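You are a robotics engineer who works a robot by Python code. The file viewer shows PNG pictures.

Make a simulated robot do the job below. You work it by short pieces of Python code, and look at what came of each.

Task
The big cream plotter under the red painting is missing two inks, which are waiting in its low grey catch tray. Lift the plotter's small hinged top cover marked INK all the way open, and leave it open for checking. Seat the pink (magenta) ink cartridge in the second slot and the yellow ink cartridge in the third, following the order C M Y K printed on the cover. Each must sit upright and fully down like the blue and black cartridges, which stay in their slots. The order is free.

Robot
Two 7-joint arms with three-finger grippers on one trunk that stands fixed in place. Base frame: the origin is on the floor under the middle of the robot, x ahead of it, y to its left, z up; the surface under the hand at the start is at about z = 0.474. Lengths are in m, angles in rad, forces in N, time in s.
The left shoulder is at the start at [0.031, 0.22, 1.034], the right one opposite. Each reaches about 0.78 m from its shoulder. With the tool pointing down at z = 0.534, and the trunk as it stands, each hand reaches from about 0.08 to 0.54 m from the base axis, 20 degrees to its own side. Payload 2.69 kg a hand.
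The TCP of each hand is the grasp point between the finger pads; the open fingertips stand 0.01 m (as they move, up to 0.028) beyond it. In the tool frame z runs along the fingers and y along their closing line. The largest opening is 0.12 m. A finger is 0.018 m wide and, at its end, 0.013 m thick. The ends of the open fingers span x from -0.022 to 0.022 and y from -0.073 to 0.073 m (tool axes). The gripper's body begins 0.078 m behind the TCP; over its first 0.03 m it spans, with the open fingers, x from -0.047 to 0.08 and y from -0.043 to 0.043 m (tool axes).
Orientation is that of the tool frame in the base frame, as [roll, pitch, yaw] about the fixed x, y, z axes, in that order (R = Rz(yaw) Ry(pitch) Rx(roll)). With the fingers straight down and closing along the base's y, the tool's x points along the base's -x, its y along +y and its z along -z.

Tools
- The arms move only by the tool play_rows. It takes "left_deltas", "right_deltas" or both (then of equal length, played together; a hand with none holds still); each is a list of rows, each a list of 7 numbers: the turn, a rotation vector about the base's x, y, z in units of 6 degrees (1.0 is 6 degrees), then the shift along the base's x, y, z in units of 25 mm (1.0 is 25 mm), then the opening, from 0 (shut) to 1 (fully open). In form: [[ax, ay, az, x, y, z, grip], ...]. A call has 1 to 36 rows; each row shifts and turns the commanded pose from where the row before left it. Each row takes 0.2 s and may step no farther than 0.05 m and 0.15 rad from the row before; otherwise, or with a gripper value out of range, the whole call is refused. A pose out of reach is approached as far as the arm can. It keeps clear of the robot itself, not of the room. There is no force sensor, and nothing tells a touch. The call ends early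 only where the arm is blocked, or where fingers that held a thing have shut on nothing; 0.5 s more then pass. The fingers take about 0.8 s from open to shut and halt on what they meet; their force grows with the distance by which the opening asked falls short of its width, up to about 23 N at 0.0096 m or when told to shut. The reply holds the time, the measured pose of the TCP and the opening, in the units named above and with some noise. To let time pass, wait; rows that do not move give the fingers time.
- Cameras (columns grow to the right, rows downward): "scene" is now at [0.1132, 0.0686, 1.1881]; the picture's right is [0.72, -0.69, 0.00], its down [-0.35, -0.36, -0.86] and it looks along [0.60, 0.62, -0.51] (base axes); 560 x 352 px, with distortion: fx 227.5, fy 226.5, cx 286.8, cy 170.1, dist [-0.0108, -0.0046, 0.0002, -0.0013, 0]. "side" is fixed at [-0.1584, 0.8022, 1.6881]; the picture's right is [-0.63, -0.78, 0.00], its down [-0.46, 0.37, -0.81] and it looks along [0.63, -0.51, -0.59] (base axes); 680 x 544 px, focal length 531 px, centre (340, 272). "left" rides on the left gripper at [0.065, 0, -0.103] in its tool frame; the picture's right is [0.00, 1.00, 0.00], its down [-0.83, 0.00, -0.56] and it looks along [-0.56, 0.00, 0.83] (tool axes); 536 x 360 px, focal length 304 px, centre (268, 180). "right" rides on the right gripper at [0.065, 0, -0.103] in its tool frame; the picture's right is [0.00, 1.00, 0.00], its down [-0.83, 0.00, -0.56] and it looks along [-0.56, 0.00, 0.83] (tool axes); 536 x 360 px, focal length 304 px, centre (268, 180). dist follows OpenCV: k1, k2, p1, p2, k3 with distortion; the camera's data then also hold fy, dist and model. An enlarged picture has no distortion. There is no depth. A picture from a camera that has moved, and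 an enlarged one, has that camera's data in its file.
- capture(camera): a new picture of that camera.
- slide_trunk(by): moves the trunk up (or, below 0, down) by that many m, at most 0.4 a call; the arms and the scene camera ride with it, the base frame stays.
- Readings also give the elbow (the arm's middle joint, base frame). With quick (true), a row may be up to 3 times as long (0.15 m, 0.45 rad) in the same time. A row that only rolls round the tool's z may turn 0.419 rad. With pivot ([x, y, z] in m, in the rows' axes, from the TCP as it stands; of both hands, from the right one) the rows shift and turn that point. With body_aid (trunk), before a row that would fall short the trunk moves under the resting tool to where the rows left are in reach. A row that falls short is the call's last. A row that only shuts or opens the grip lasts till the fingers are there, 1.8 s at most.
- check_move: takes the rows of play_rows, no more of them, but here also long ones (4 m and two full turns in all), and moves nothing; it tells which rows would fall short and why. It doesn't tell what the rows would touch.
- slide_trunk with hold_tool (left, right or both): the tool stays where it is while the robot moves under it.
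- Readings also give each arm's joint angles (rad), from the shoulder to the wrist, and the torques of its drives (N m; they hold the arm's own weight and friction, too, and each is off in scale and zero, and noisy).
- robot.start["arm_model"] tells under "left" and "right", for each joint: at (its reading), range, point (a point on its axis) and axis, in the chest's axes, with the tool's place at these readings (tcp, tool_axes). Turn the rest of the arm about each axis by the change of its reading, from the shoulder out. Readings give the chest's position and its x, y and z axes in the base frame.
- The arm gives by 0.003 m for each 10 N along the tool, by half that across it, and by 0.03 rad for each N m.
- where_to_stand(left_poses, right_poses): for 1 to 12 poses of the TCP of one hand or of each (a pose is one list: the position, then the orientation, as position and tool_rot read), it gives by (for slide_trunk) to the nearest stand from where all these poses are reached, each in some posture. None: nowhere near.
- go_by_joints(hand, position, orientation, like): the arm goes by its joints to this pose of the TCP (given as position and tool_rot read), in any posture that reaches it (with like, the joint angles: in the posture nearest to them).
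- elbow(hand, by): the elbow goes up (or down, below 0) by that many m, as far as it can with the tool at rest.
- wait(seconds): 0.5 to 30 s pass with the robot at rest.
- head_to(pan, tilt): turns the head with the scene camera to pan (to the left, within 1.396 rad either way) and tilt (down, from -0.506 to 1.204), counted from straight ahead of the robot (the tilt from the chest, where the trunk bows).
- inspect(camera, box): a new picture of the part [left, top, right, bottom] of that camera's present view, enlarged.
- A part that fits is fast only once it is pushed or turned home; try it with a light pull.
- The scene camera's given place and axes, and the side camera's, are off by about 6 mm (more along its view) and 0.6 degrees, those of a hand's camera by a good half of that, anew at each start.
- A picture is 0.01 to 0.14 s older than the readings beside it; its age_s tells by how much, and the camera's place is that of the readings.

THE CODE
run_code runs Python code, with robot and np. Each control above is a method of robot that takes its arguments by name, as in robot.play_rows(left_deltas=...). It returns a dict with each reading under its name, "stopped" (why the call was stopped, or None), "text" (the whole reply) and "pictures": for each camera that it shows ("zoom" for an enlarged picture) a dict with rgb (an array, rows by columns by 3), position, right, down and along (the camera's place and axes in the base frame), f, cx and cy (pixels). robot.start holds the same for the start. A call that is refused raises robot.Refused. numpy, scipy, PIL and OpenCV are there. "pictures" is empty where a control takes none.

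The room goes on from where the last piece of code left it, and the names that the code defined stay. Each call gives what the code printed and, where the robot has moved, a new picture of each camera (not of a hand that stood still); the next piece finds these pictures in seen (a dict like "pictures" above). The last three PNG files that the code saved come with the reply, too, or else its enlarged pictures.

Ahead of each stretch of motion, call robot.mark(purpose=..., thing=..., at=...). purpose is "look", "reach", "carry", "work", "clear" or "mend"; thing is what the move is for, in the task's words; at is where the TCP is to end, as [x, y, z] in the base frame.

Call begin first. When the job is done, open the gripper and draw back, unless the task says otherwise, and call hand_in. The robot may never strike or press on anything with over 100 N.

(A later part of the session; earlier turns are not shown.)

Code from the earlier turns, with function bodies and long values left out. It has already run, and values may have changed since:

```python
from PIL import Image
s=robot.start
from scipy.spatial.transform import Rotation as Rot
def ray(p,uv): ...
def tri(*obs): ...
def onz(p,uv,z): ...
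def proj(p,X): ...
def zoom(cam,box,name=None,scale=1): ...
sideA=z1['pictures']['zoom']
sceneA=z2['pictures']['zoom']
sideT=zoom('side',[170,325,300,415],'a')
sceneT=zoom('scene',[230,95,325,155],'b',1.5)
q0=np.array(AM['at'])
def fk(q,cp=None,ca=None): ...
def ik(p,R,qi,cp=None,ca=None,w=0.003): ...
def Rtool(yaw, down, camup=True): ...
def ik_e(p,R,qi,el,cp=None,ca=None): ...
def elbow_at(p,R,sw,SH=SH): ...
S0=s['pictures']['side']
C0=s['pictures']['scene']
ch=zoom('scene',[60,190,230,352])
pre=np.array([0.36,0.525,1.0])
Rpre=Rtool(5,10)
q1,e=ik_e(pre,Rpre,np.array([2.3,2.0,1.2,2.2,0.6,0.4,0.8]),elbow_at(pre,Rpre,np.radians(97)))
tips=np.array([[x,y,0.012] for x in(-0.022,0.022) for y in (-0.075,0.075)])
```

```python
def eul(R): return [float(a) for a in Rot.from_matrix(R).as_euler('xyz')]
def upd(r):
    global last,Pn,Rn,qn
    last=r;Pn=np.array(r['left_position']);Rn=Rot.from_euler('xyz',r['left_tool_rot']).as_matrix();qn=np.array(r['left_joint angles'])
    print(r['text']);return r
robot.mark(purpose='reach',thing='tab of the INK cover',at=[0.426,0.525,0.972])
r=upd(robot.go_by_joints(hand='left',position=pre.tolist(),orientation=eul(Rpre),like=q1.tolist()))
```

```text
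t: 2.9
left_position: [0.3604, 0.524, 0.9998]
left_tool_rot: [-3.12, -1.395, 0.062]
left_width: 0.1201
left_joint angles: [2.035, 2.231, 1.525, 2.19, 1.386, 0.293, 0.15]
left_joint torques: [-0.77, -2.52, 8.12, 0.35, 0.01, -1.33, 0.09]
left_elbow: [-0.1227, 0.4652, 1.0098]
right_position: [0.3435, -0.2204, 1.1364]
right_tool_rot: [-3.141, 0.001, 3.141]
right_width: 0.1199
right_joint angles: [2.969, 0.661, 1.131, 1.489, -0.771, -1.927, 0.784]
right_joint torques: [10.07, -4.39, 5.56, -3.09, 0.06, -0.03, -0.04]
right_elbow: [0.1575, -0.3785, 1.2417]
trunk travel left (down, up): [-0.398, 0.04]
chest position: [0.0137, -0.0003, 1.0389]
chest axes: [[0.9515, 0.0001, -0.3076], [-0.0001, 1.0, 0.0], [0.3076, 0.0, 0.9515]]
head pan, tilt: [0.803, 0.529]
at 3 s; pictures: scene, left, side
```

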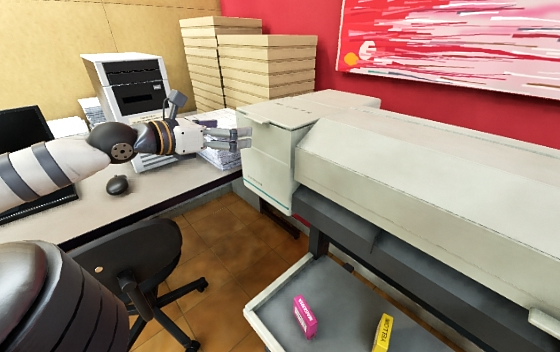

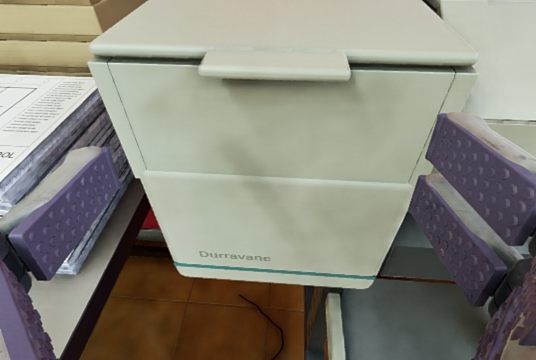

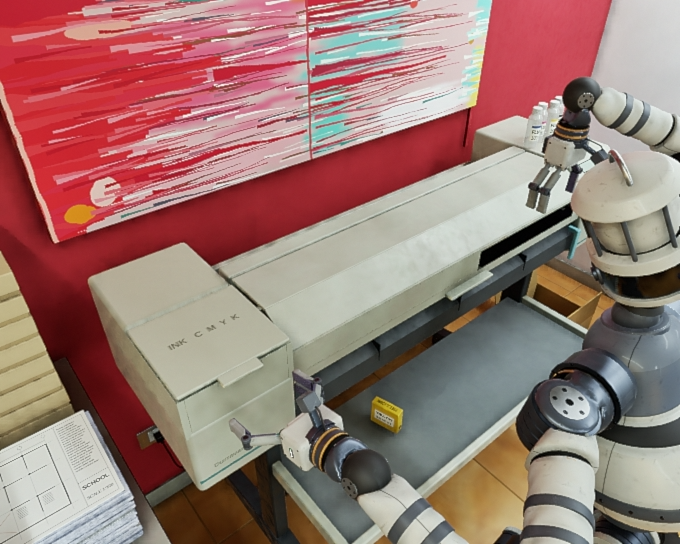

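```python
L1=seen['left'];S1=seen['side'];C1=seen['scene']
P1,R1=Pn.copy(),Rn.copy()
for n,a,b,c in [('FL',(33,421),(66,114),(91,45)),('FR',(624,108),(541,284),(477,53)),('tabOL',(282,353),(130,181),(199,68)),('tabOR',(488,241),(291,241),(350,71)),('tabIL',(246,313),(188,165),(209,50)),('tabIR',(454,206),(353,223),(345,53)),('seamL',(71,424),(75,146),(107,61)),('seamR',(606,137),(503,314),(455,70))]:
    print(n,*tri((sideT,a),(sceneT,np.array(b)/1.5),(L1,c)), tri((sideT,a),(L1,c))[0], tri((sceneT,np.array(b)/1.5),(L1,c))[0])
sideG=zoom('side',[215,355,365,475],'a')
sceneG=zoom('scene',[160,85,280,165],'b',1.5)
```

```text
FL [0.4635 0.6442 1.0106] [0.0018, 0.0039, 0.0036] [0.4589 0.6443 1.012 ] [0.475  0.6563 1.0064]
FR [0.4609 0.4145 1.0117] [0.0044, 0.0014, 0.0043] [0.4594 0.4153 1.0118] [0.4584 0.4114 1.0131]
tabOL [0.4393 0.5694 1.0089] [0.0012, 0.0025, 0.0027] [0.4373 0.5696 1.0088] [0.4426 0.5725 1.0074]
tabOR [0.4381 0.4881 1.0099] [0.0024, 0.0021, 0.0033] [0.4438 0.4859 1.0045] [0.4359 0.486  1.011 ]
tabIL [0.4617 0.5695 1.0097] [0.0008, 0.0018, 0.0013] [0.4606 0.5696 1.0094] [0.4636 0.5709 1.0092]
tabIR [0.4602 0.4883 1.0102] [0.0023, 0.0019, 0.0024] [0.4624 0.4875 1.0076] [0.4588 0.4865 1.0113]
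seamL [0.46   0.6344 1.0029] [0.0019, 0.0034, 0.0045] [0.4557 0.6345 1.0045] [0.4706 0.6461 0.9979]
seamR [0.4583 0.4242 1.0028] [0.0044, 0.0005, 0.0045] [0.4623 0.4219 1.    ] [0.4546 0.4213 1.0038]
at 3 s; pictures: a.png, b.png
```

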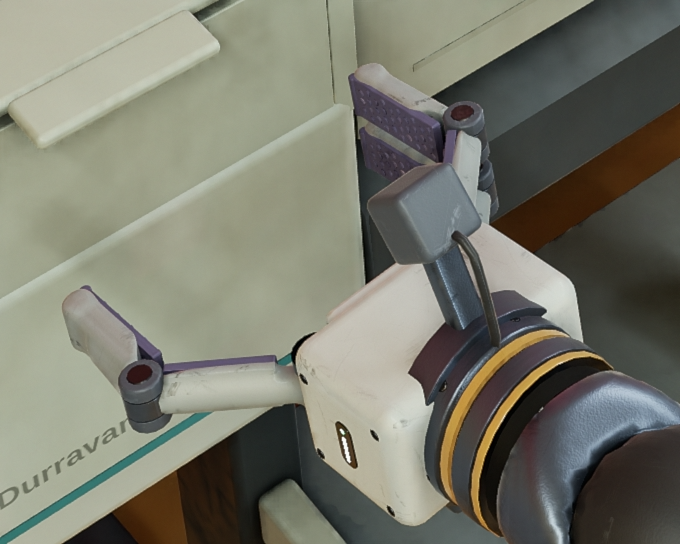

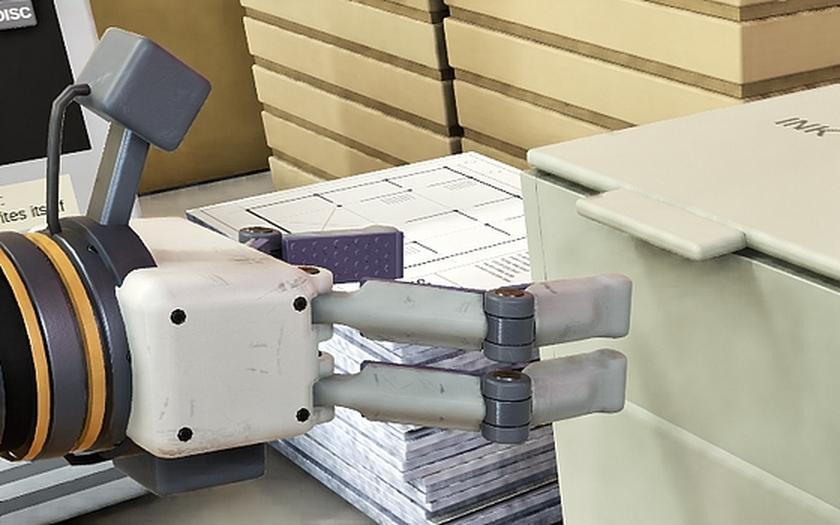

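```python
from scipy.spatial.transform import Slerp
Pc,Rc=pre.copy(),Rpre.copy()
def mkrows(poses,P=None,R=None):
    P=Pc if P is None else P;R=Rc if R is None else R
    rows=[]
    for p,Q,g in poses:
        rv=Rot.from_matrix(Q@R.T).as_rotvec()
        rows.append([float(a) for a in np.r_[rv/np.radians(6),(p-P)/0.025,g]]);P,R=p,Q
    return rows
def play(poses,**k):
    global Pc,Rc
    r=upd(robot.play_rows(left_deltas=mkrows(poses),**k))
    Pc,Rc=poses[-1][0].copy(),poses[-1][1].copy()
    print('stopped',r['stopped'],'err',Pn-Pc,Rot.from_matrix(Rn@Rc.T).as_rotvec())
    return r
def check(poses):
    print(robot.check_move(left_deltas=mkrows(poses))['text'])
HK=np.array([0.022,0.006,0.027])
def hook(h,yaw,down,g=0):
    R=Rtool(yaw,down);return (np.array(h)-R@HK,R,g)
h0=Pc+Rc@HK;print(h0)
app=[hook([0.395,0.521,1.010],6,9,0.0),hook([0.402,0.521,1.001],8,8,0),hook([0.411,0.521,0.994],9.5,7,0),hook([0.421,0.521,0.991],11,6,0),hook([0.431,0.521,0.990],12,5,0),hook([0.441,0.521,0.990],12,5,0),hook([0.449,0.521,0.991],12,5,0)]
HG=np.array([0.68,0.521,1.005])
def arc(th,r):
    t=np.radians(th);return HG+r*np.array([-np.cos(t),0,np.sin(t)])
lift=[hook(arc(th,np.interp(th,[0,10,60,110],[0.229,0.227,0.20,0.19])),12+th*0.05,5) for th in range(5,111,5)]
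check(app+lift)
r=play(app)
sceneG=zoom('scene',[220,100,310,160],'b',1.5)
sideG=zoom('side',[185,330,315,440],'a')
```

```text
[0.3908 0.5217 1.017 ]
every row is in reach
t: 4.6
left_position: [0.4206, 0.521, 0.9726]
left_tool_rot: [-3.107, -1.481, 0.178]
left_width: 0.0
left_joint angles: [2.676, 2.155, 0.958, 2.175, 0.567, 0.494, 0.674]
left_joint torques: [2.33, -8.99, 7.92, 2.51, -0.39, -1.14, -0.04]
left_elbow: [-0.057, 0.475, 0.9204]
right_position: [0.3436, -0.2204, 1.1364]
right_tool_rot: [-3.141, 0.001, 3.141]
right_width: 0.1199
right_joint angles: [2.969, 0.661, 1.131, 1.491, -0.773, -1.927, 0.784]
right_joint torques: [9.32, -4.29, 5.51, -3.34, 0.11, -0.08, -0.06]
right_elbow: [0.1575, -0.3785, 1.2417]
left joints allow a turn about the tool's z of: [6.283, -2.618]
trunk travel left (down, up): [-0.398, 0.04]
chest position: [0.0139, -0.0003, 1.0388]
chest axes: [[0.9514, 0.0, -0.3078], [0.0, 1.0, 0.0], [0.3078, 0.0, 0.9514]]
head pan, tilt: [0.803, 0.529]
stopped None err [0.001  0.0001 0.0012] [0.0025 0.0031 0.003 ]
at 5 s; pictures: scene, left, side, b.png, a.png
```

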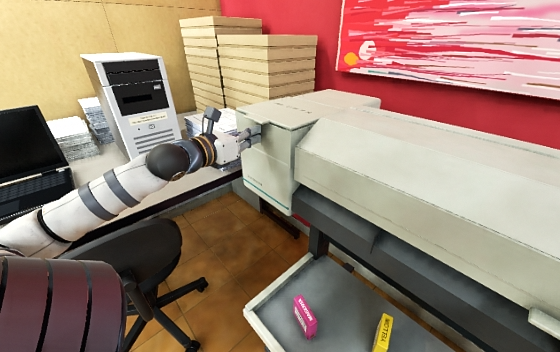

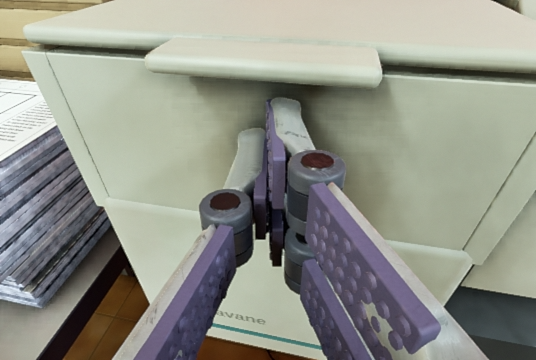

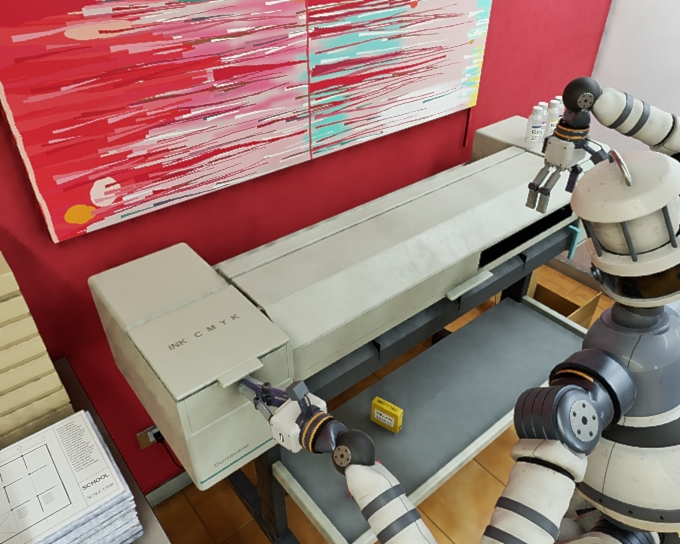

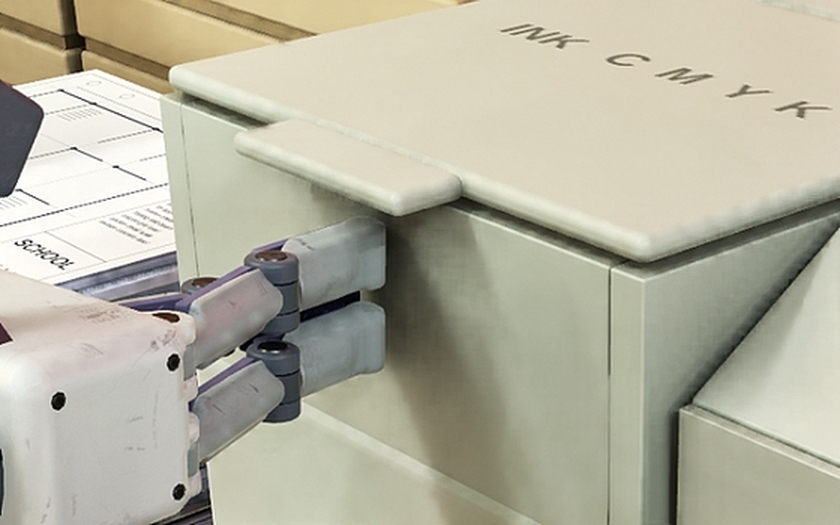

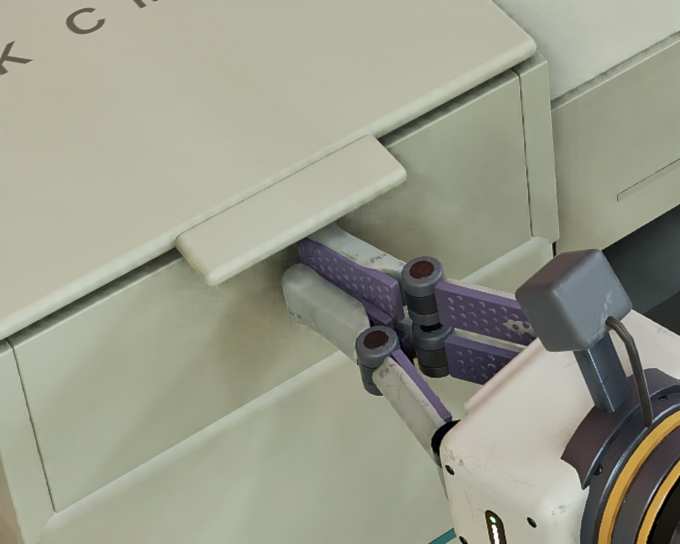

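```python
L2=seen['left'];P2,R2=Pn.copy(),Rn.copy()
lift=[hook([0.452,0.521,1.003],12,5),hook([0.453,0.521,1.018],12,5),hook([0.453,0.521,1.036],12,5),hook([0.455,0.521,1.056],12,5)]
lift+=[hook(arc(th,np.interp(th,[13,25,45,85],[0.230,0.215,0.20,0.19])),12+th*0.04,5+th*0.03) for th in np.linspace(19,85,12)]
robot.mark(purpose='work',thing='INK cover',at=lift[-1][0].tolist())
r=play(lift)
sceneG=zoom('scene',[220,0,400,160],'b',1.5)
sideG=zoom('side',[70,150,330,420],'a')
```

```text
t: 8.3
left_position: [0.6336, 0.5174, 1.1767]
left_tool_rot: [-3.132, -1.444, 0.257]
left_width: 0.0
left_joint angles: [2.513, 1.086, 1.213, 1.234, 0.997, 0.571, 0.742]
left_joint torques: [12.22, -6.77, 7.68, -0.57, -0.65, -1.04, 0.01]
left_elbow: [0.1688, 0.464, 1.1205]
right_position: [0.3433, -0.2204, 1.1365]
right_tool_rot: [-3.141, 0.001, 3.141]
right_width: 0.1199
right_joint angles: [2.964, 0.663, 1.129, 1.492, -0.773, -1.923, 0.784]
right_joint torques: [9.44, -3.92, 5.54, -3.23, 0.11, -0.08, -0.05]
right_elbow: [0.1578, -0.3802, 1.2464]
left joints allow a turn about the tool's z of: [4.363, -2.443]
trunk travel left (down, up): [-0.398, 0.04]
chest position: [0.0131, 0.0003, 1.0405]
chest axes: [[0.9527, -0.0001, -0.304], [0.0, 1.0, 0.0], [0.304, 0.0, 0.9527]]
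head pan, tilt: [0.803, 0.529]
stopped None err [ 0.0003 -0.0015  0.0007] [ 0.0025 -0.0045 -0.0023]
at 8 s; pictures: scene, left, side, b.png, a.png
```

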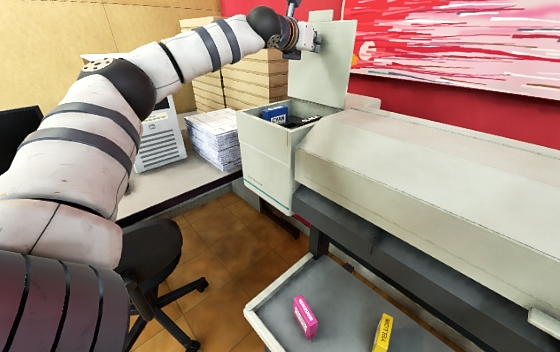

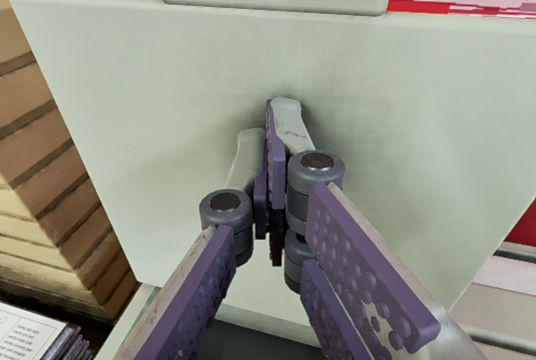

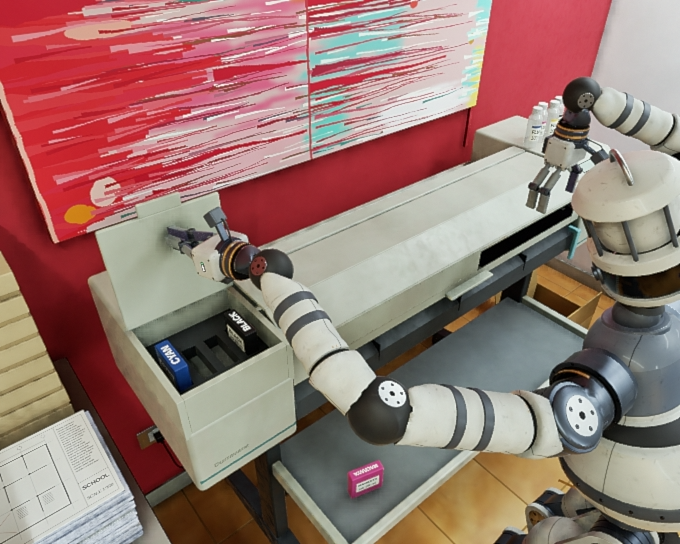

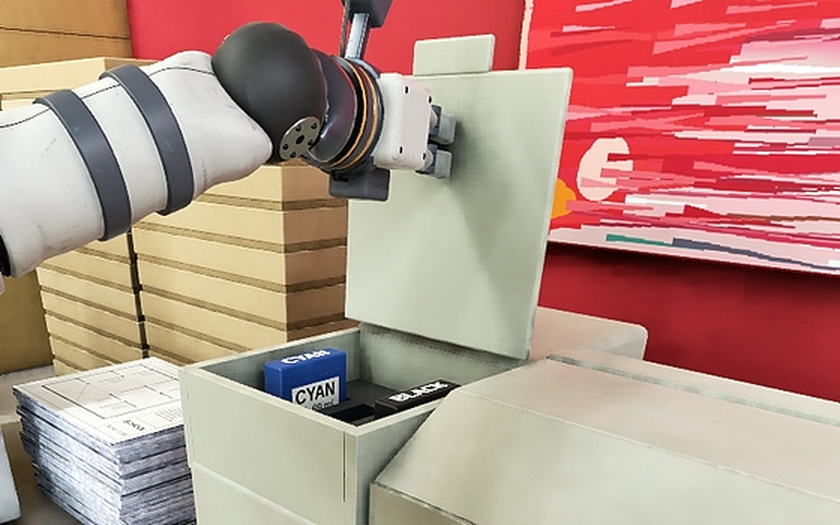

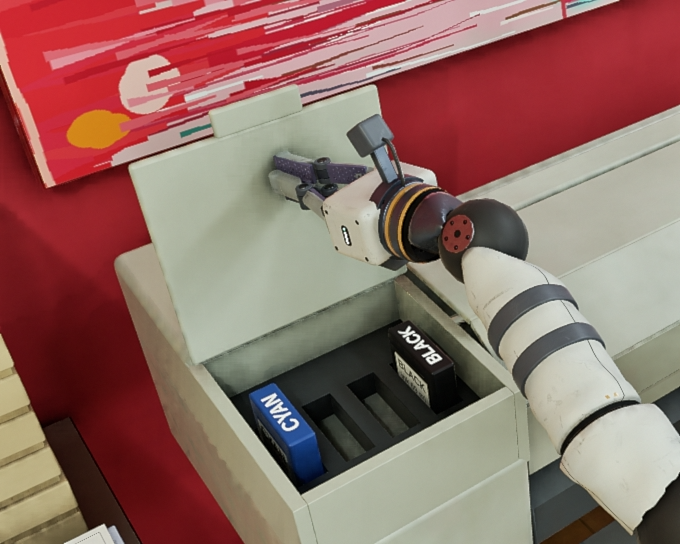

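```python
for n,a,b in [('TR',(375,87),(570,70)),('tabL',(210,112),(415,42)),('tabR',(298,86),(492,36)),('BL',(198,363),(346,316))]:
    print(n,*tri((sideG,a),(sceneG,np.array(b)/1.5)))
push=[hook(arc(th,0.187),16,7) for th in (90,95,99)]
robot.mark(purpose='work',thing='INK cover',at=push[-1][0].tolist())
r=play(push)
sceneG=zoom('scene',[220,0,400,160],'b',1.5)
sideG=zoom('side',[70,150,330,420],'a')
```

```text
TR [0.6795 0.4167 1.2246] [0.0016, 0.0016]
tabL [0.6795 0.5687 1.2509] [0.0014, 0.0014]
tabR [0.6791 0.4892 1.2497] [0.0017, 0.0017]
BL [0.6675 0.6398 1.0165] [0.002, 0.002]
t: 10.6
left_position: [0.6572, 0.5184, 1.1745]
left_tool_rot: [-3.132, -1.421, 0.268]
left_width: 0.0
left_joint angles: [2.475, 0.979, 1.197, 1.072, 1.091, 0.538, 0.679]
left_joint torques: [11.59, -7.26, 5.77, 0.23, -0.3, -0.89, 0.04]
left_elbow: [0.1912, 0.4482, 1.1261]
right_position: [0.3432, -0.2201, 1.1374]
right_tool_rot: [-3.141, 0.003, 3.141]
right_width: 0.1199
right_joint angles: [2.964, 0.663, 1.129, 1.492, -0.773, -1.923, 0.784]
right_joint torques: [9.94, -4.23, 5.65, -3.25, 0.09, -0.13, -0.04]
right_elbow: [0.1582, -0.3784, 1.2466]
left joints allow a turn about the tool's z of: [6.283, -2.443]
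trunk travel left (down, up): [-0.399, 0.039]
chest position: [0.0114, 0.0001, 1.0411]
chest axes: [[0.9528, 0.0001, -0.3034], [0.0, 1.0, 0.0002], [0.3034, -0.0002, 0.9528]]
head pan, tilt: [0.803, 0.529]
stopped in row 3 (left hand): the arm was blocked; the commanded pose is now the measured one
stopped stopped in row 3 (left hand): the arm was blocked; the commanded pose is now the measured one err [-0.0221 -0.0002  0.0033] [-0.0062  0.0269 -0.0017]
at 11 s; pictures: scene, left, side, b.png, a.png
```

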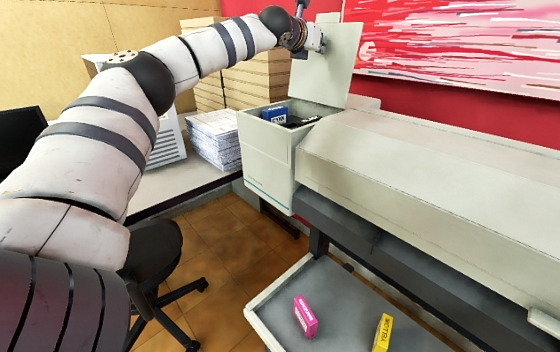

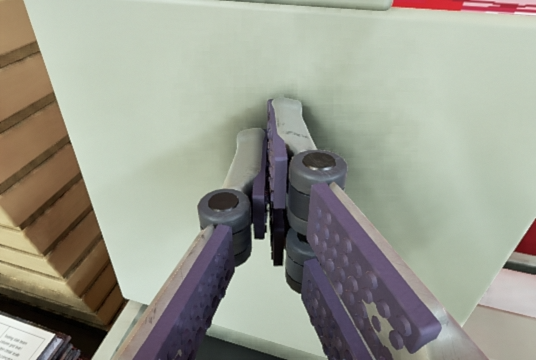

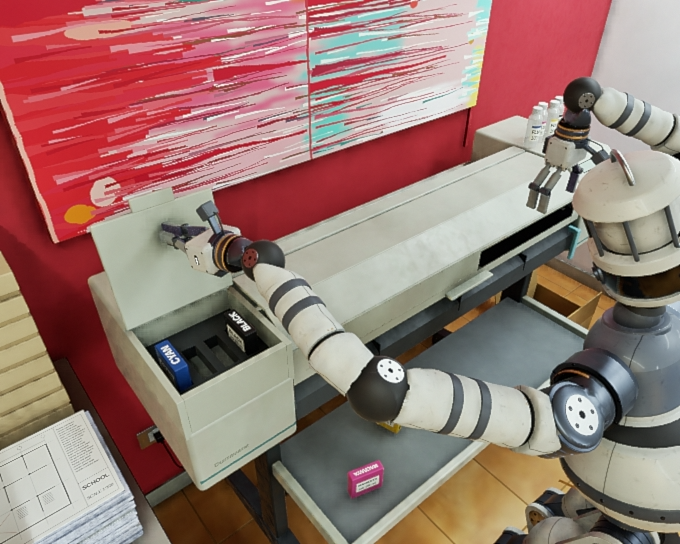

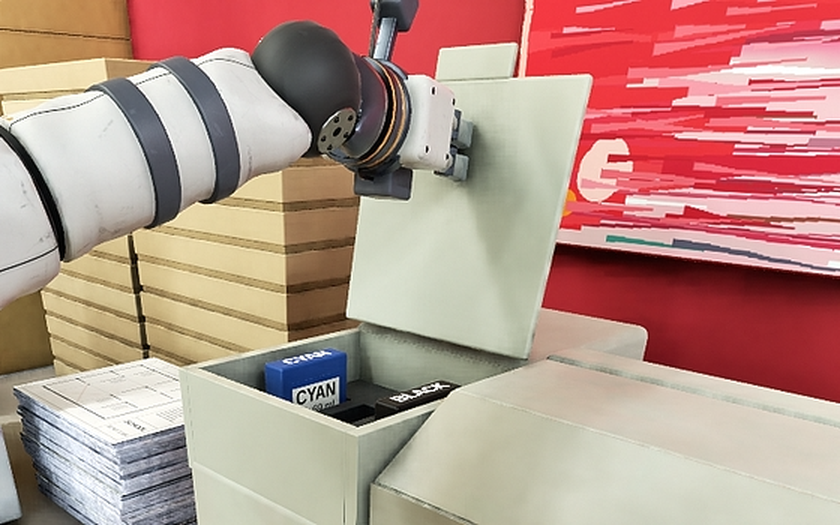

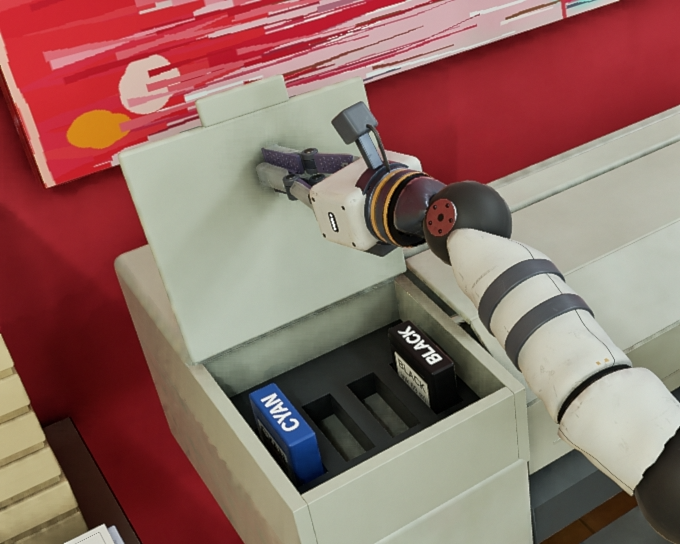

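```python
Pc,Rc=Pn.copy(),Rn.copy()
sideOpen,sceneOpen=sideG,sceneG
for n,a,b in [('TR',(362,79),(591,76)),('tabL',(197,101),(441,49)),('tabR',(283,75),(516,44)),('BL',(198,363),(347,316))]:
    print(n,*tri((sideG,a),(sceneG,np.array(b)/1.5)))
sideB=zoom('side',[145,300,280,405],'a',1.5)
sceneB=zoom('scene',[245,90,330,140],'b',2)
```

```text
TR [0.7073 0.4157 1.2222] [0.0022, 0.0022]
tabL [0.712  0.5678 1.2481] [0.002, 0.002]
tabR [0.7113 0.4889 1.2474] [0.0014, 0.0014]
BL [0.6679 0.6396 1.0167] [0.0024, 0.0024]
at 11 s; pictures: a.png, b.png
```

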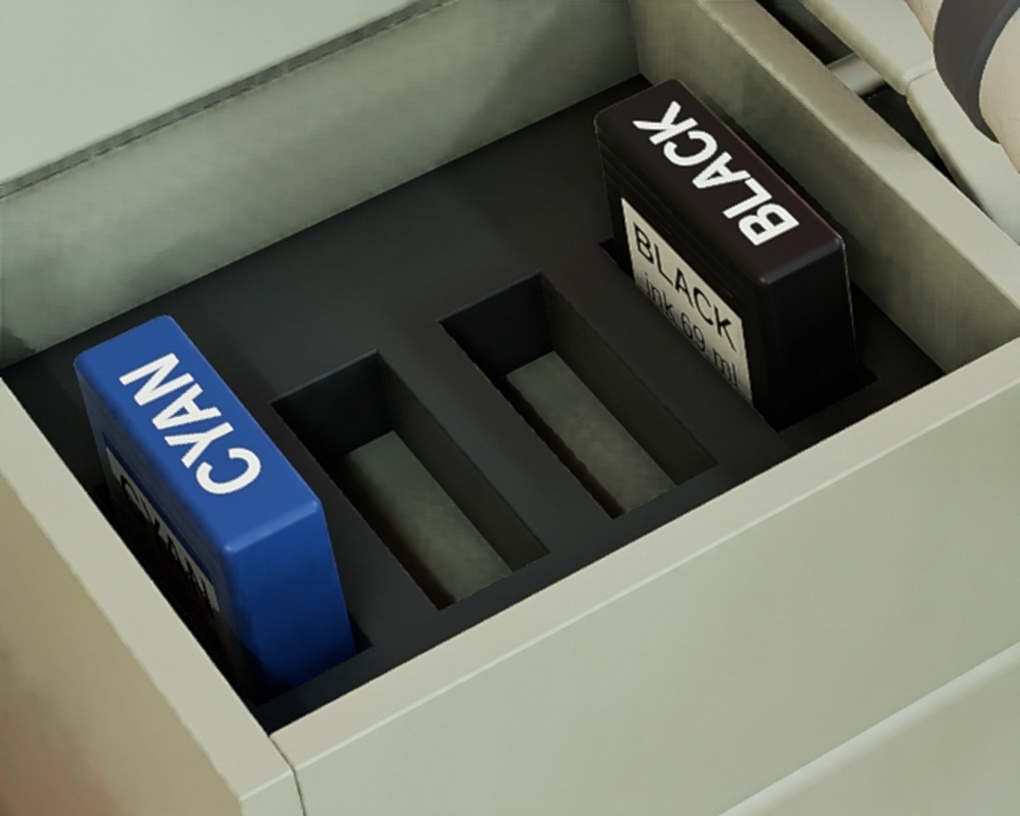

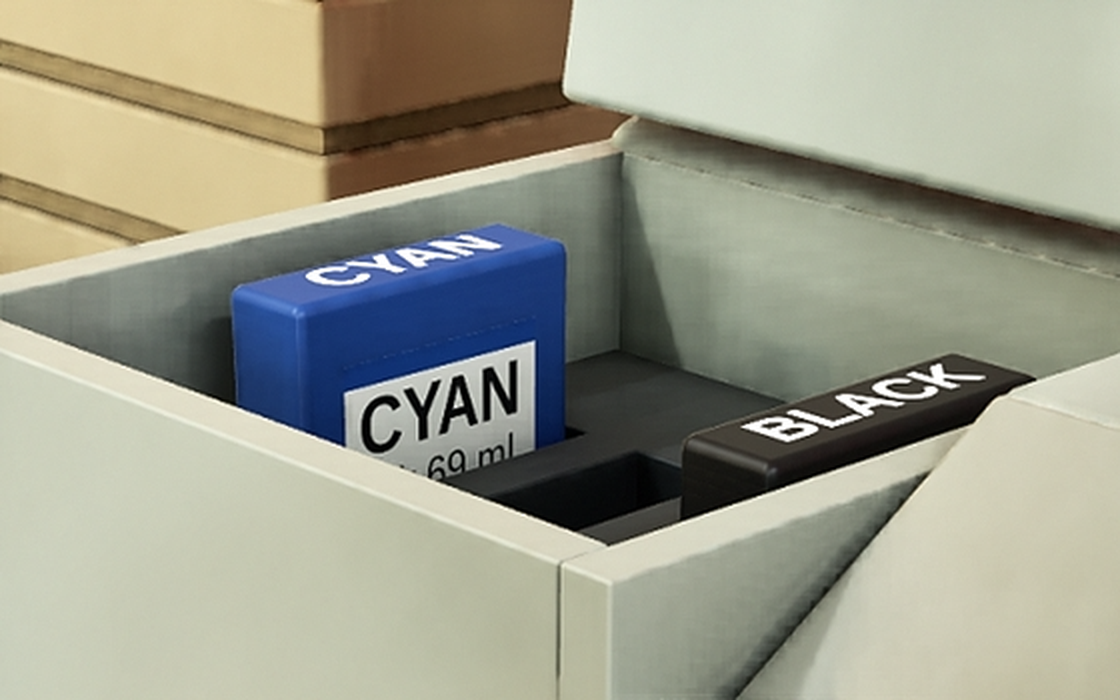

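```python
BP={'C_FL':((226,549),(236,285)),'C_FR':((321,503),(300,307)),'C_BL':((74,357),(498,224)),'C_BR':((169,314),(563,241)),
'K_FL':((765,282),(685,436)),'K_FR':((843,240),(770,463)),'K_BL':((595,116),(950,353)),'K_BR':((675,79),(1036,377)),
'slotM_BL':((271,404),(638,452)),'wallFL':((270,735),(-10,303))}
for n,(a,b) in BP.items():
    print(n,*tri((sideB,np.array(a)/1.5),(sceneB,np.array(b)/2)))
SL={'M':[(271,404),(377,349),(550,552),(440,610)],'Y':[(440,322),(541,271),(718,463),(614,519)]}
for k,v in SL.items(): print(k,np.array([onz(sideB,np.array(a)/1.5,0.945) for a in v]))
```

```text
C_FL [0.5362 0.6139 0.9972] [0.0023, 0.0023]
C_FR [0.5356 0.5901 0.9972] [0.0021, 0.0021]
C_BL [0.6203 0.6149 0.9964] [0.0019, 0.0019]
C_BR [0.619  0.5904 0.9971] [0.0018, 0.0018]
K_FL [0.5351 0.4688 0.9966] [0.0014, 0.0014]
K_FR [0.5353 0.4456 0.9969] [0.001, 0.001]
K_BL [0.62   0.47   0.9957] [0.0013, 0.0013]
K_BR [0.6195 0.446  0.9959] [0.0011, 0.0011]
slotM_BL [0.6249 0.5694 0.9482] [0.0016, 0.0016]
wallFL [0.4782 0.6306 0.9995] [0.0043, 0.0043]
M [[0.6259 0.5693 0.945 ]
 [0.6273 0.5383 0.945 ]
 [0.5332 0.5382 0.945 ]
 [0.533  0.5686 0.945 ]]
Y [[0.6261 0.5205 0.945 ]
 [0.627  0.4898 0.945 ]
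 [0.5336 0.4896 0.945 ]
 [0.533  0.5201 0.945 ]]
at 11 s; pictures: none, as the robot has not moved
```

```python
from scipy.interpolate import PchipInterpolator, CubicSpline
def path(wps,step=0.03,rstep=0.11,ease=True,start=None):
    # wps: list of (pos,yaw,down,grip); smooth path from the commanded pose
    P,R,g=start if start else (Pc,Rc,gc)
    z=R[:,2];y0=np.degrees(np.arctan2(z[1],z[0]));d0=np.degrees(np.arcsin(-z[2]))
    res=Rot.from_matrix(Rtool(y0,d0).T@R).as_rotvec()
    W=np.array([np.r_[P,y0,d0,g,res]]+[np.r_[w[0],w[1],w[2],w[3],(w[4] if len(w)>4 else np.zeros(3))] for w in wps])
    def cost(W):
        D=np.diff(W,axis=0)
        return np.maximum(np.maximum(np.linalg.norm(D[:,:3],axis=1)/step,np.radians(np.linalg.norm(D[:,3:5],axis=1))/rstep),1e-6)
    t=np.r_[0,np.cumsum(cost(W))];f=PchipInterpolator(t,W)
    tt=np.linspace(0,t[-1],600);c=np.r_[0,np.cumsum(cost(f(tt)))]
    n=int(np.ceil(c[-1]+(1.2 if ease else 0)));v=np.ones(n)
    if ease and n>=4: v[0]=0.55;v[-1]=0.45;v[-2]=0.8
    sv=np.cumsum(v)/v.sum()*c[-1]
    return [(w[:3],Rtool(w[3],w[4])@Rot.from_rotvec(w[6:9]).as_matrix(),float(np.clip(w[5],0,1))) for w in f(np.interp(sv,c,tt))]
_play=play
def play(poses,**k):
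    global gc,Pc,Rc
    r=_play(poses,**k);gc=poses[-1][2]
    if r['stopped']: Pc,Rc=Pn.copy(),Rn.copy()
    return r
gc=0.0
back=path([([0.61,0.52,1.16],11,18,0.05),([0.53,0.53,1.10],0,45,0.55)])
Mc=np.array([0.379,0.273,0.549]);Myaw=74.3
def graspP(c,yaw,u0=-0.010,w0=-0.007):
    a=np.radians(yaw);return c+u0*np.array([np.cos(a),np.sin(a),0])+np.array([0,0,w0])
Mpre=graspP(Mc,Myaw)-0.03*Rtool(Myaw,45)[:,2]+np.array([0,0,0.05])
down=path([([0.42,0.49,1.075],12,45,0.55),([0.37,0.43,0.97],32,45,0.55),([0.36,0.31,0.76],62,45,0.55),(Mpre,Myaw,45,0.55)],step=0.04,start=back[-1])
print(len(back),len(down));check(back+down)
robot.mark(purpose='clear',thing='INK cover',at=back[-1][0].tolist())
r=play(back)
leftB=zoom('left',[100,0,436,226],'a',2)
sideG=zoom('side',[70,150,330,420],'b')
```

```text
8 18
every row is in reach
t: 12.7
left_position: [0.5299, 0.5318, 1.0983]
left_tool_rot: [3.141, -0.78, -0.003]
left_width: 0.0659
left_joint angles: [2.658, 1.136, 1.223, 1.044, 1.751, 1.271, -0.119]
left_joint torques: [11.11, -9.81, 6.55, -0.33, 0.03, -0.93, 0.03]
left_elbow: [0.1414, 0.4753, 1.1288]
right_position: [0.3441, -0.2198, 1.1376]
right_tool_rot: [-3.141, 0.001, 3.141]
right_width: 0.1199
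right_joint angles: [2.965, 0.663, 1.129, 1.492, -0.773, -1.923, 0.784]
right_joint torques: [9.6, -4.23, 5.59, -3.14, 0.09, -0.06, -0.05]
right_elbow: [0.1576, -0.3795, 1.2451]
left joints allow a turn about the tool's z of: [2.793, -3.142]
trunk travel left (down, up): [-0.399, 0.039]
chest position: [0.0125, 0.0011, 1.0395]
chest axes: [[0.9526, 0.0, -0.3041], [0.0, 1.0, 0.0], [0.3041, 0.0, 0.9526]]
head pan, tilt: [0.803, 0.529]
stopped None err [-0.0001  0.0018 -0.0017] [-0.0004  0.0054 -0.0034]
at 13 s; pictures: scene, left, side, a.png, b.png
```

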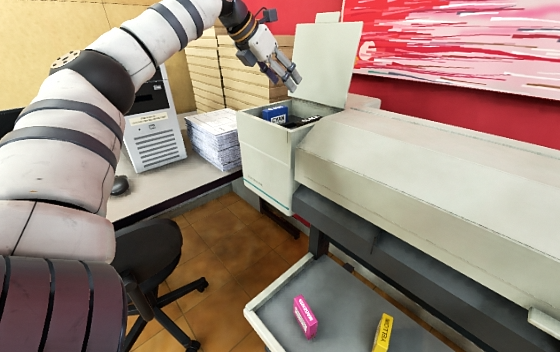

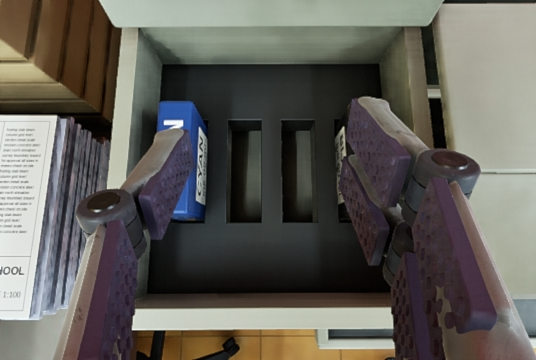

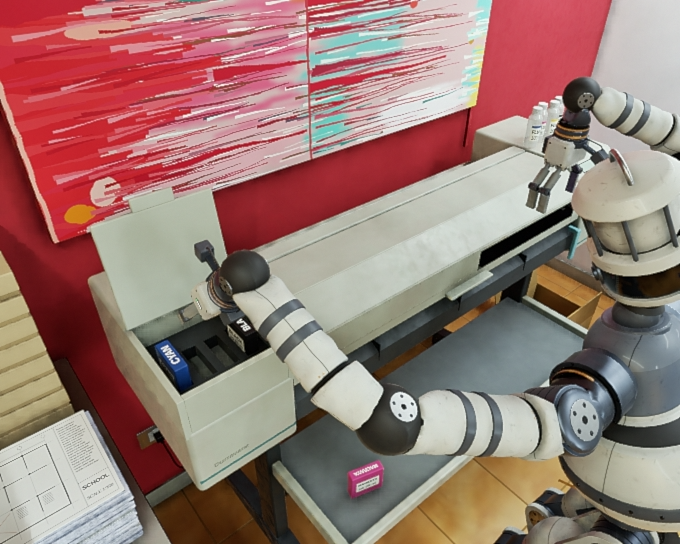

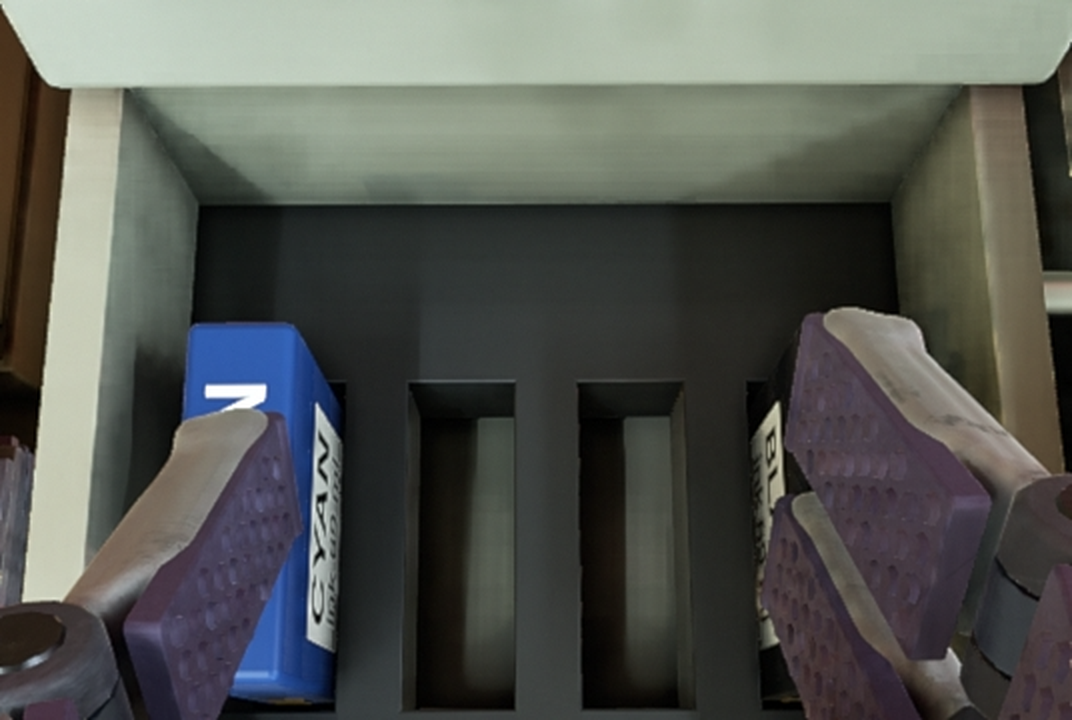

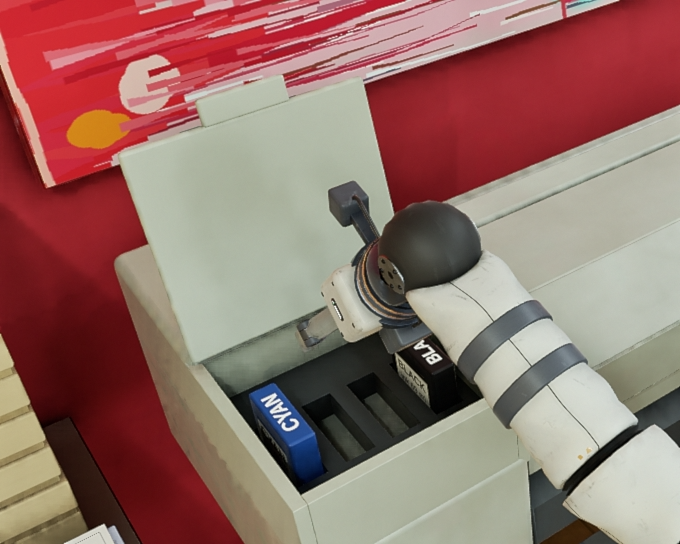

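```python
L3=seen['left'];P3,R3=Pn.copy(),Rn.copy()
SLl={'M':[(408,381),(516,380),(517,709),(402,709)],'Y':[(578,381),(686,381),(696,709),(581,709)]}
for k in 'MY':
    for a,b in zip(SL[k],SLl[k]): print(k,*tri((sideB,np.array(a)/1.5),(leftB,np.array(b)/2)),onz(leftB,np.array(b)/2,0.947))
print('wall',[onz(L3,uv,1.001) for uv in [(135,308),(135,329),(390,308),(390,329)]])
print('cyan',[onz(leftB,np.array(uv)/2,0.997) for uv in [(191,323),(294,323),(275,678)]])
# clearance of hand on the way down
def handpts(g):
    w=0.06*g
    return np.array([[x,y,0.026] for x in(-0.022,0.022) for y in (-w-0.013,w+0.013)]+[[x,y,z] for x in(-0.047,0.04) for y in (-0.045,0.045) for z in (-0.078,-0.13)]+[[0.085,y,-0.10] for y in (-0.016,0.016)])
down=path([([0.42,0.49,1.075],12,45,0.55),([0.365,0.43,0.97],32,45,0.55),([0.36,0.31,0.76],62,45,0.55),(Mpre,Myaw,45,0.55)],step=0.04)
q=qn.copy()
for P,R,g in down:
    T=P+handpts(g)@R.T;q,e=ik(P,R,q);pts=fk(q)[2]
    print(P,'xmax',T[:,0].max().round(3),'zmin',T[:,2].min().round(3),q.round(2),pts[3],pts[5])
```

```text
M [0.6118 0.5713 0.9564] [0.0023, 0.0023] [0.6141 0.5708 0.947 ]
M [0.6113 0.5408 0.9581] [0.0028, 0.0028] [0.6142 0.5387 0.947 ]
M [0.5179 0.5408 0.96  ] [0.003, 0.003] [0.5174 0.5383 0.947 ]
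M [0.5181 0.5709 0.9594] [0.0027, 0.0027] [0.5175 0.5703 0.947 ]
Y [0.6108 0.5232 0.958 ] [0.0027, 0.0027] [0.6138 0.5203 0.947 ]
Y [0.6093 0.4934 0.9606] [0.0032, 0.0032] [0.6137 0.4883 0.947 ]
Y [0.5172 0.4939 0.9621] [0.0029, 0.0029] [0.5172 0.4886 0.947 ]
Y [0.5175 0.5236 0.9607] [0.0026, 0.0026] [0.5173 0.5206 0.947 ]
wall [array([0.4577, 0.6227, 1.001 ]), array([0.4445, 0.6216, 1.001 ]), array([0.4573, 0.451 , 1.001 ]), array([0.4442, 0.4521, 1.001 ])]
cyan [array([0.609 , 0.6172, 0.997 ]), array([0.6088, 0.5919, 0.997 ]), array([0.522 , 0.5924, 0.997 ])]
[0.509  0.5247 1.0992] xmax 0.544 zmin 1.065 [ 2.72  1.22  1.22  1.21  1.68  1.3  -0.01] [0.1217 0.4851 1.1203] [0.3533 0.5206 1.2551]
[0.4718 0.5135 1.0937] xmax 0.509 zmin 1.06 [2.8  1.36 1.24 1.47 1.56 1.38 0.17] [0.0924 0.4993 1.0985] [0.3165 0.5005 1.2496]
[0.4367 0.4994 1.083 ] xmax 0.477 zmin 1.049 [2.85 1.47 1.26 1.7  1.46 1.47 0.35] [0.0703 0.5076 1.0751] [0.2829 0.4748 1.2388]
[0.4073 0.4812 1.0648] xmax 0.452 zmin 1.031 [2.87 1.56 1.28 1.93 1.38 1.56 0.56] [0.0552 0.5114 1.0547] [0.2567 0.4411 1.2207]
[0.3866 0.4643 1.0361] xmax 0.435 zmin 1.002 [2.85 1.63 1.26 2.12 1.29 1.62 0.76] [0.0446 0.5128 1.0377] [0.2408 0.4091 1.192 ]
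[0.3721 0.4477 1.0036] xmax 0.423 zmin 0.97 [2.81 1.66 1.22 2.29 1.2  1.66 0.97] [0.0387 0.5129 1.0274] [0.2325 0.3784 1.1594]
[0.365  0.4297 0.9695] xmax 0.418 zmin 0.936 [2.74 1.65 1.15 2.41 1.09 1.68 1.2 ] [0.0425 0.5128 1.029 ] [0.2329 0.3469 1.1253]
[0.3634 0.4099 0.9355] xmax 0.418 zmin 0.902 [2.66 1.56 1.06 2.48 0.99 1.7  1.48] [0.061  0.5115 1.0435] [0.24   0.3147 1.0913]
[0.3621 0.3899 0.9017] xmax 0.418 zmin 0.868 [2.54 1.42 0.99 2.51 0.92 1.72 1.77] [0.094  0.5049 1.0627] [0.2491 0.2836 1.0578]
[0.3612 0.3699 0.8678] xmax 0.418 zmin 0.834 [2.4  1.26 0.95 2.51 0.88 1.75 2.05] [0.1371 0.4902 1.0756] [0.2573 0.2537 1.0237]
[0.3606 0.3501 0.8338] xmax 0.418 zmin 0.8 [2.26 1.09 0.95 2.47 0.87 1.79 2.3 ] [0.1825 0.4676 1.0756] [0.2668 0.2256 0.9897]
[0.3602 0.3308 0.7995] xmax 0.417 zmin 0.766 [2.12 0.94 0.96 2.39 0.87 1.82 2.5 ] [0.2213 0.4414 1.0627] [0.2763 0.1995 0.9554]
[0.36   0.3124 0.7648] xmax 0.417 zmin 0.731 [1.99 0.81 0.97 2.3  0.88 1.83 2.65] [0.2503 0.4147 1.0416] [0.2855 0.1755 0.9206]
[0.3606 0.2949 0.7295] xmax 0.417 zmin 0.696 [1.87 0.69 0.98 2.18 0.89 1.83 2.75] [0.2703 0.3888 1.0166] [0.2948 0.1537 0.8854]
[0.3627 0.2782 0.694 ] xmax 0.418 zmin 0.66 [1.77 0.59 1.   2.04 0.9  1.81 2.82] [0.2831 0.3634 0.9903] [0.305  0.1334 0.8499]
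[0.3659 0.2621 0.6582] xmax 0.42 zmin 0.624 [1.67 0.5  1.01 1.89 0.9  1.78 2.86] [0.2901 0.3382 0.9639] [0.3156 0.1146 0.8141]
[0.3688 0.2497 0.6295] xmax 0.423 zmin 0.596 [1.6  0.42 1.01 1.75 0.9  1.74 2.87] [0.2921 0.3178 0.943 ] [0.3238 0.1006 0.7853]
[0.3706 0.243  0.6132] xmax 0.424 zmin 0.579 [1.56 0.38 1.02 1.67 0.9  1.72 2.87] [0.2919 0.306  0.9314] [0.3283 0.093  0.7691]
at 13 s; pictures: none, as the robot has not moved
```

```python
leftW=zoom('left',[100,130,436,356],'a',2)
def up(p,name,sc=2,gam=1.0):
    im=Image.fromarray((255*(p['rgb']/255.)**gam).astype('uint8'));im.resize((int(im.width*sc),int(im.height*sc)),Image.LANCZOS).save(name+'.png')
up(L1,'b');up(L2,'c')
for p,P,R in [(L1,P1,R1),(L2,P2,R2),(L3,P3,R3),(leftB,P3,R3),(leftW,P3,R3)]:
    print(R.T@(p['position']-P),R.T@p['along'],R.T@p['right'])
```

```text
[ 0.0642 -0.0005 -0.1029] [-0.5532 -0.0021  0.8331] [-0.0039  1.      0.    ]
[ 0.0654 -0.0005 -0.1033] [-0.5548  0.0007  0.8321] [-0.0051  1.     -0.0041]
[ 0.0653 -0.0001 -0.1038] [-0.5555 -0.0045  0.8315] [-0.0029  1.      0.0034]
[ 0.0653 -0.0001 -0.1038] [-0.5555 -0.0045  0.8315] [-0.0029  1.      0.0034]
[ 0.0653 -0.0001 -0.1038] [-0.5555 -0.0045  0.8315] [-0.0029  1.      0.0034]
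at 13 s; pictures: a.png, b.png, c.png
```

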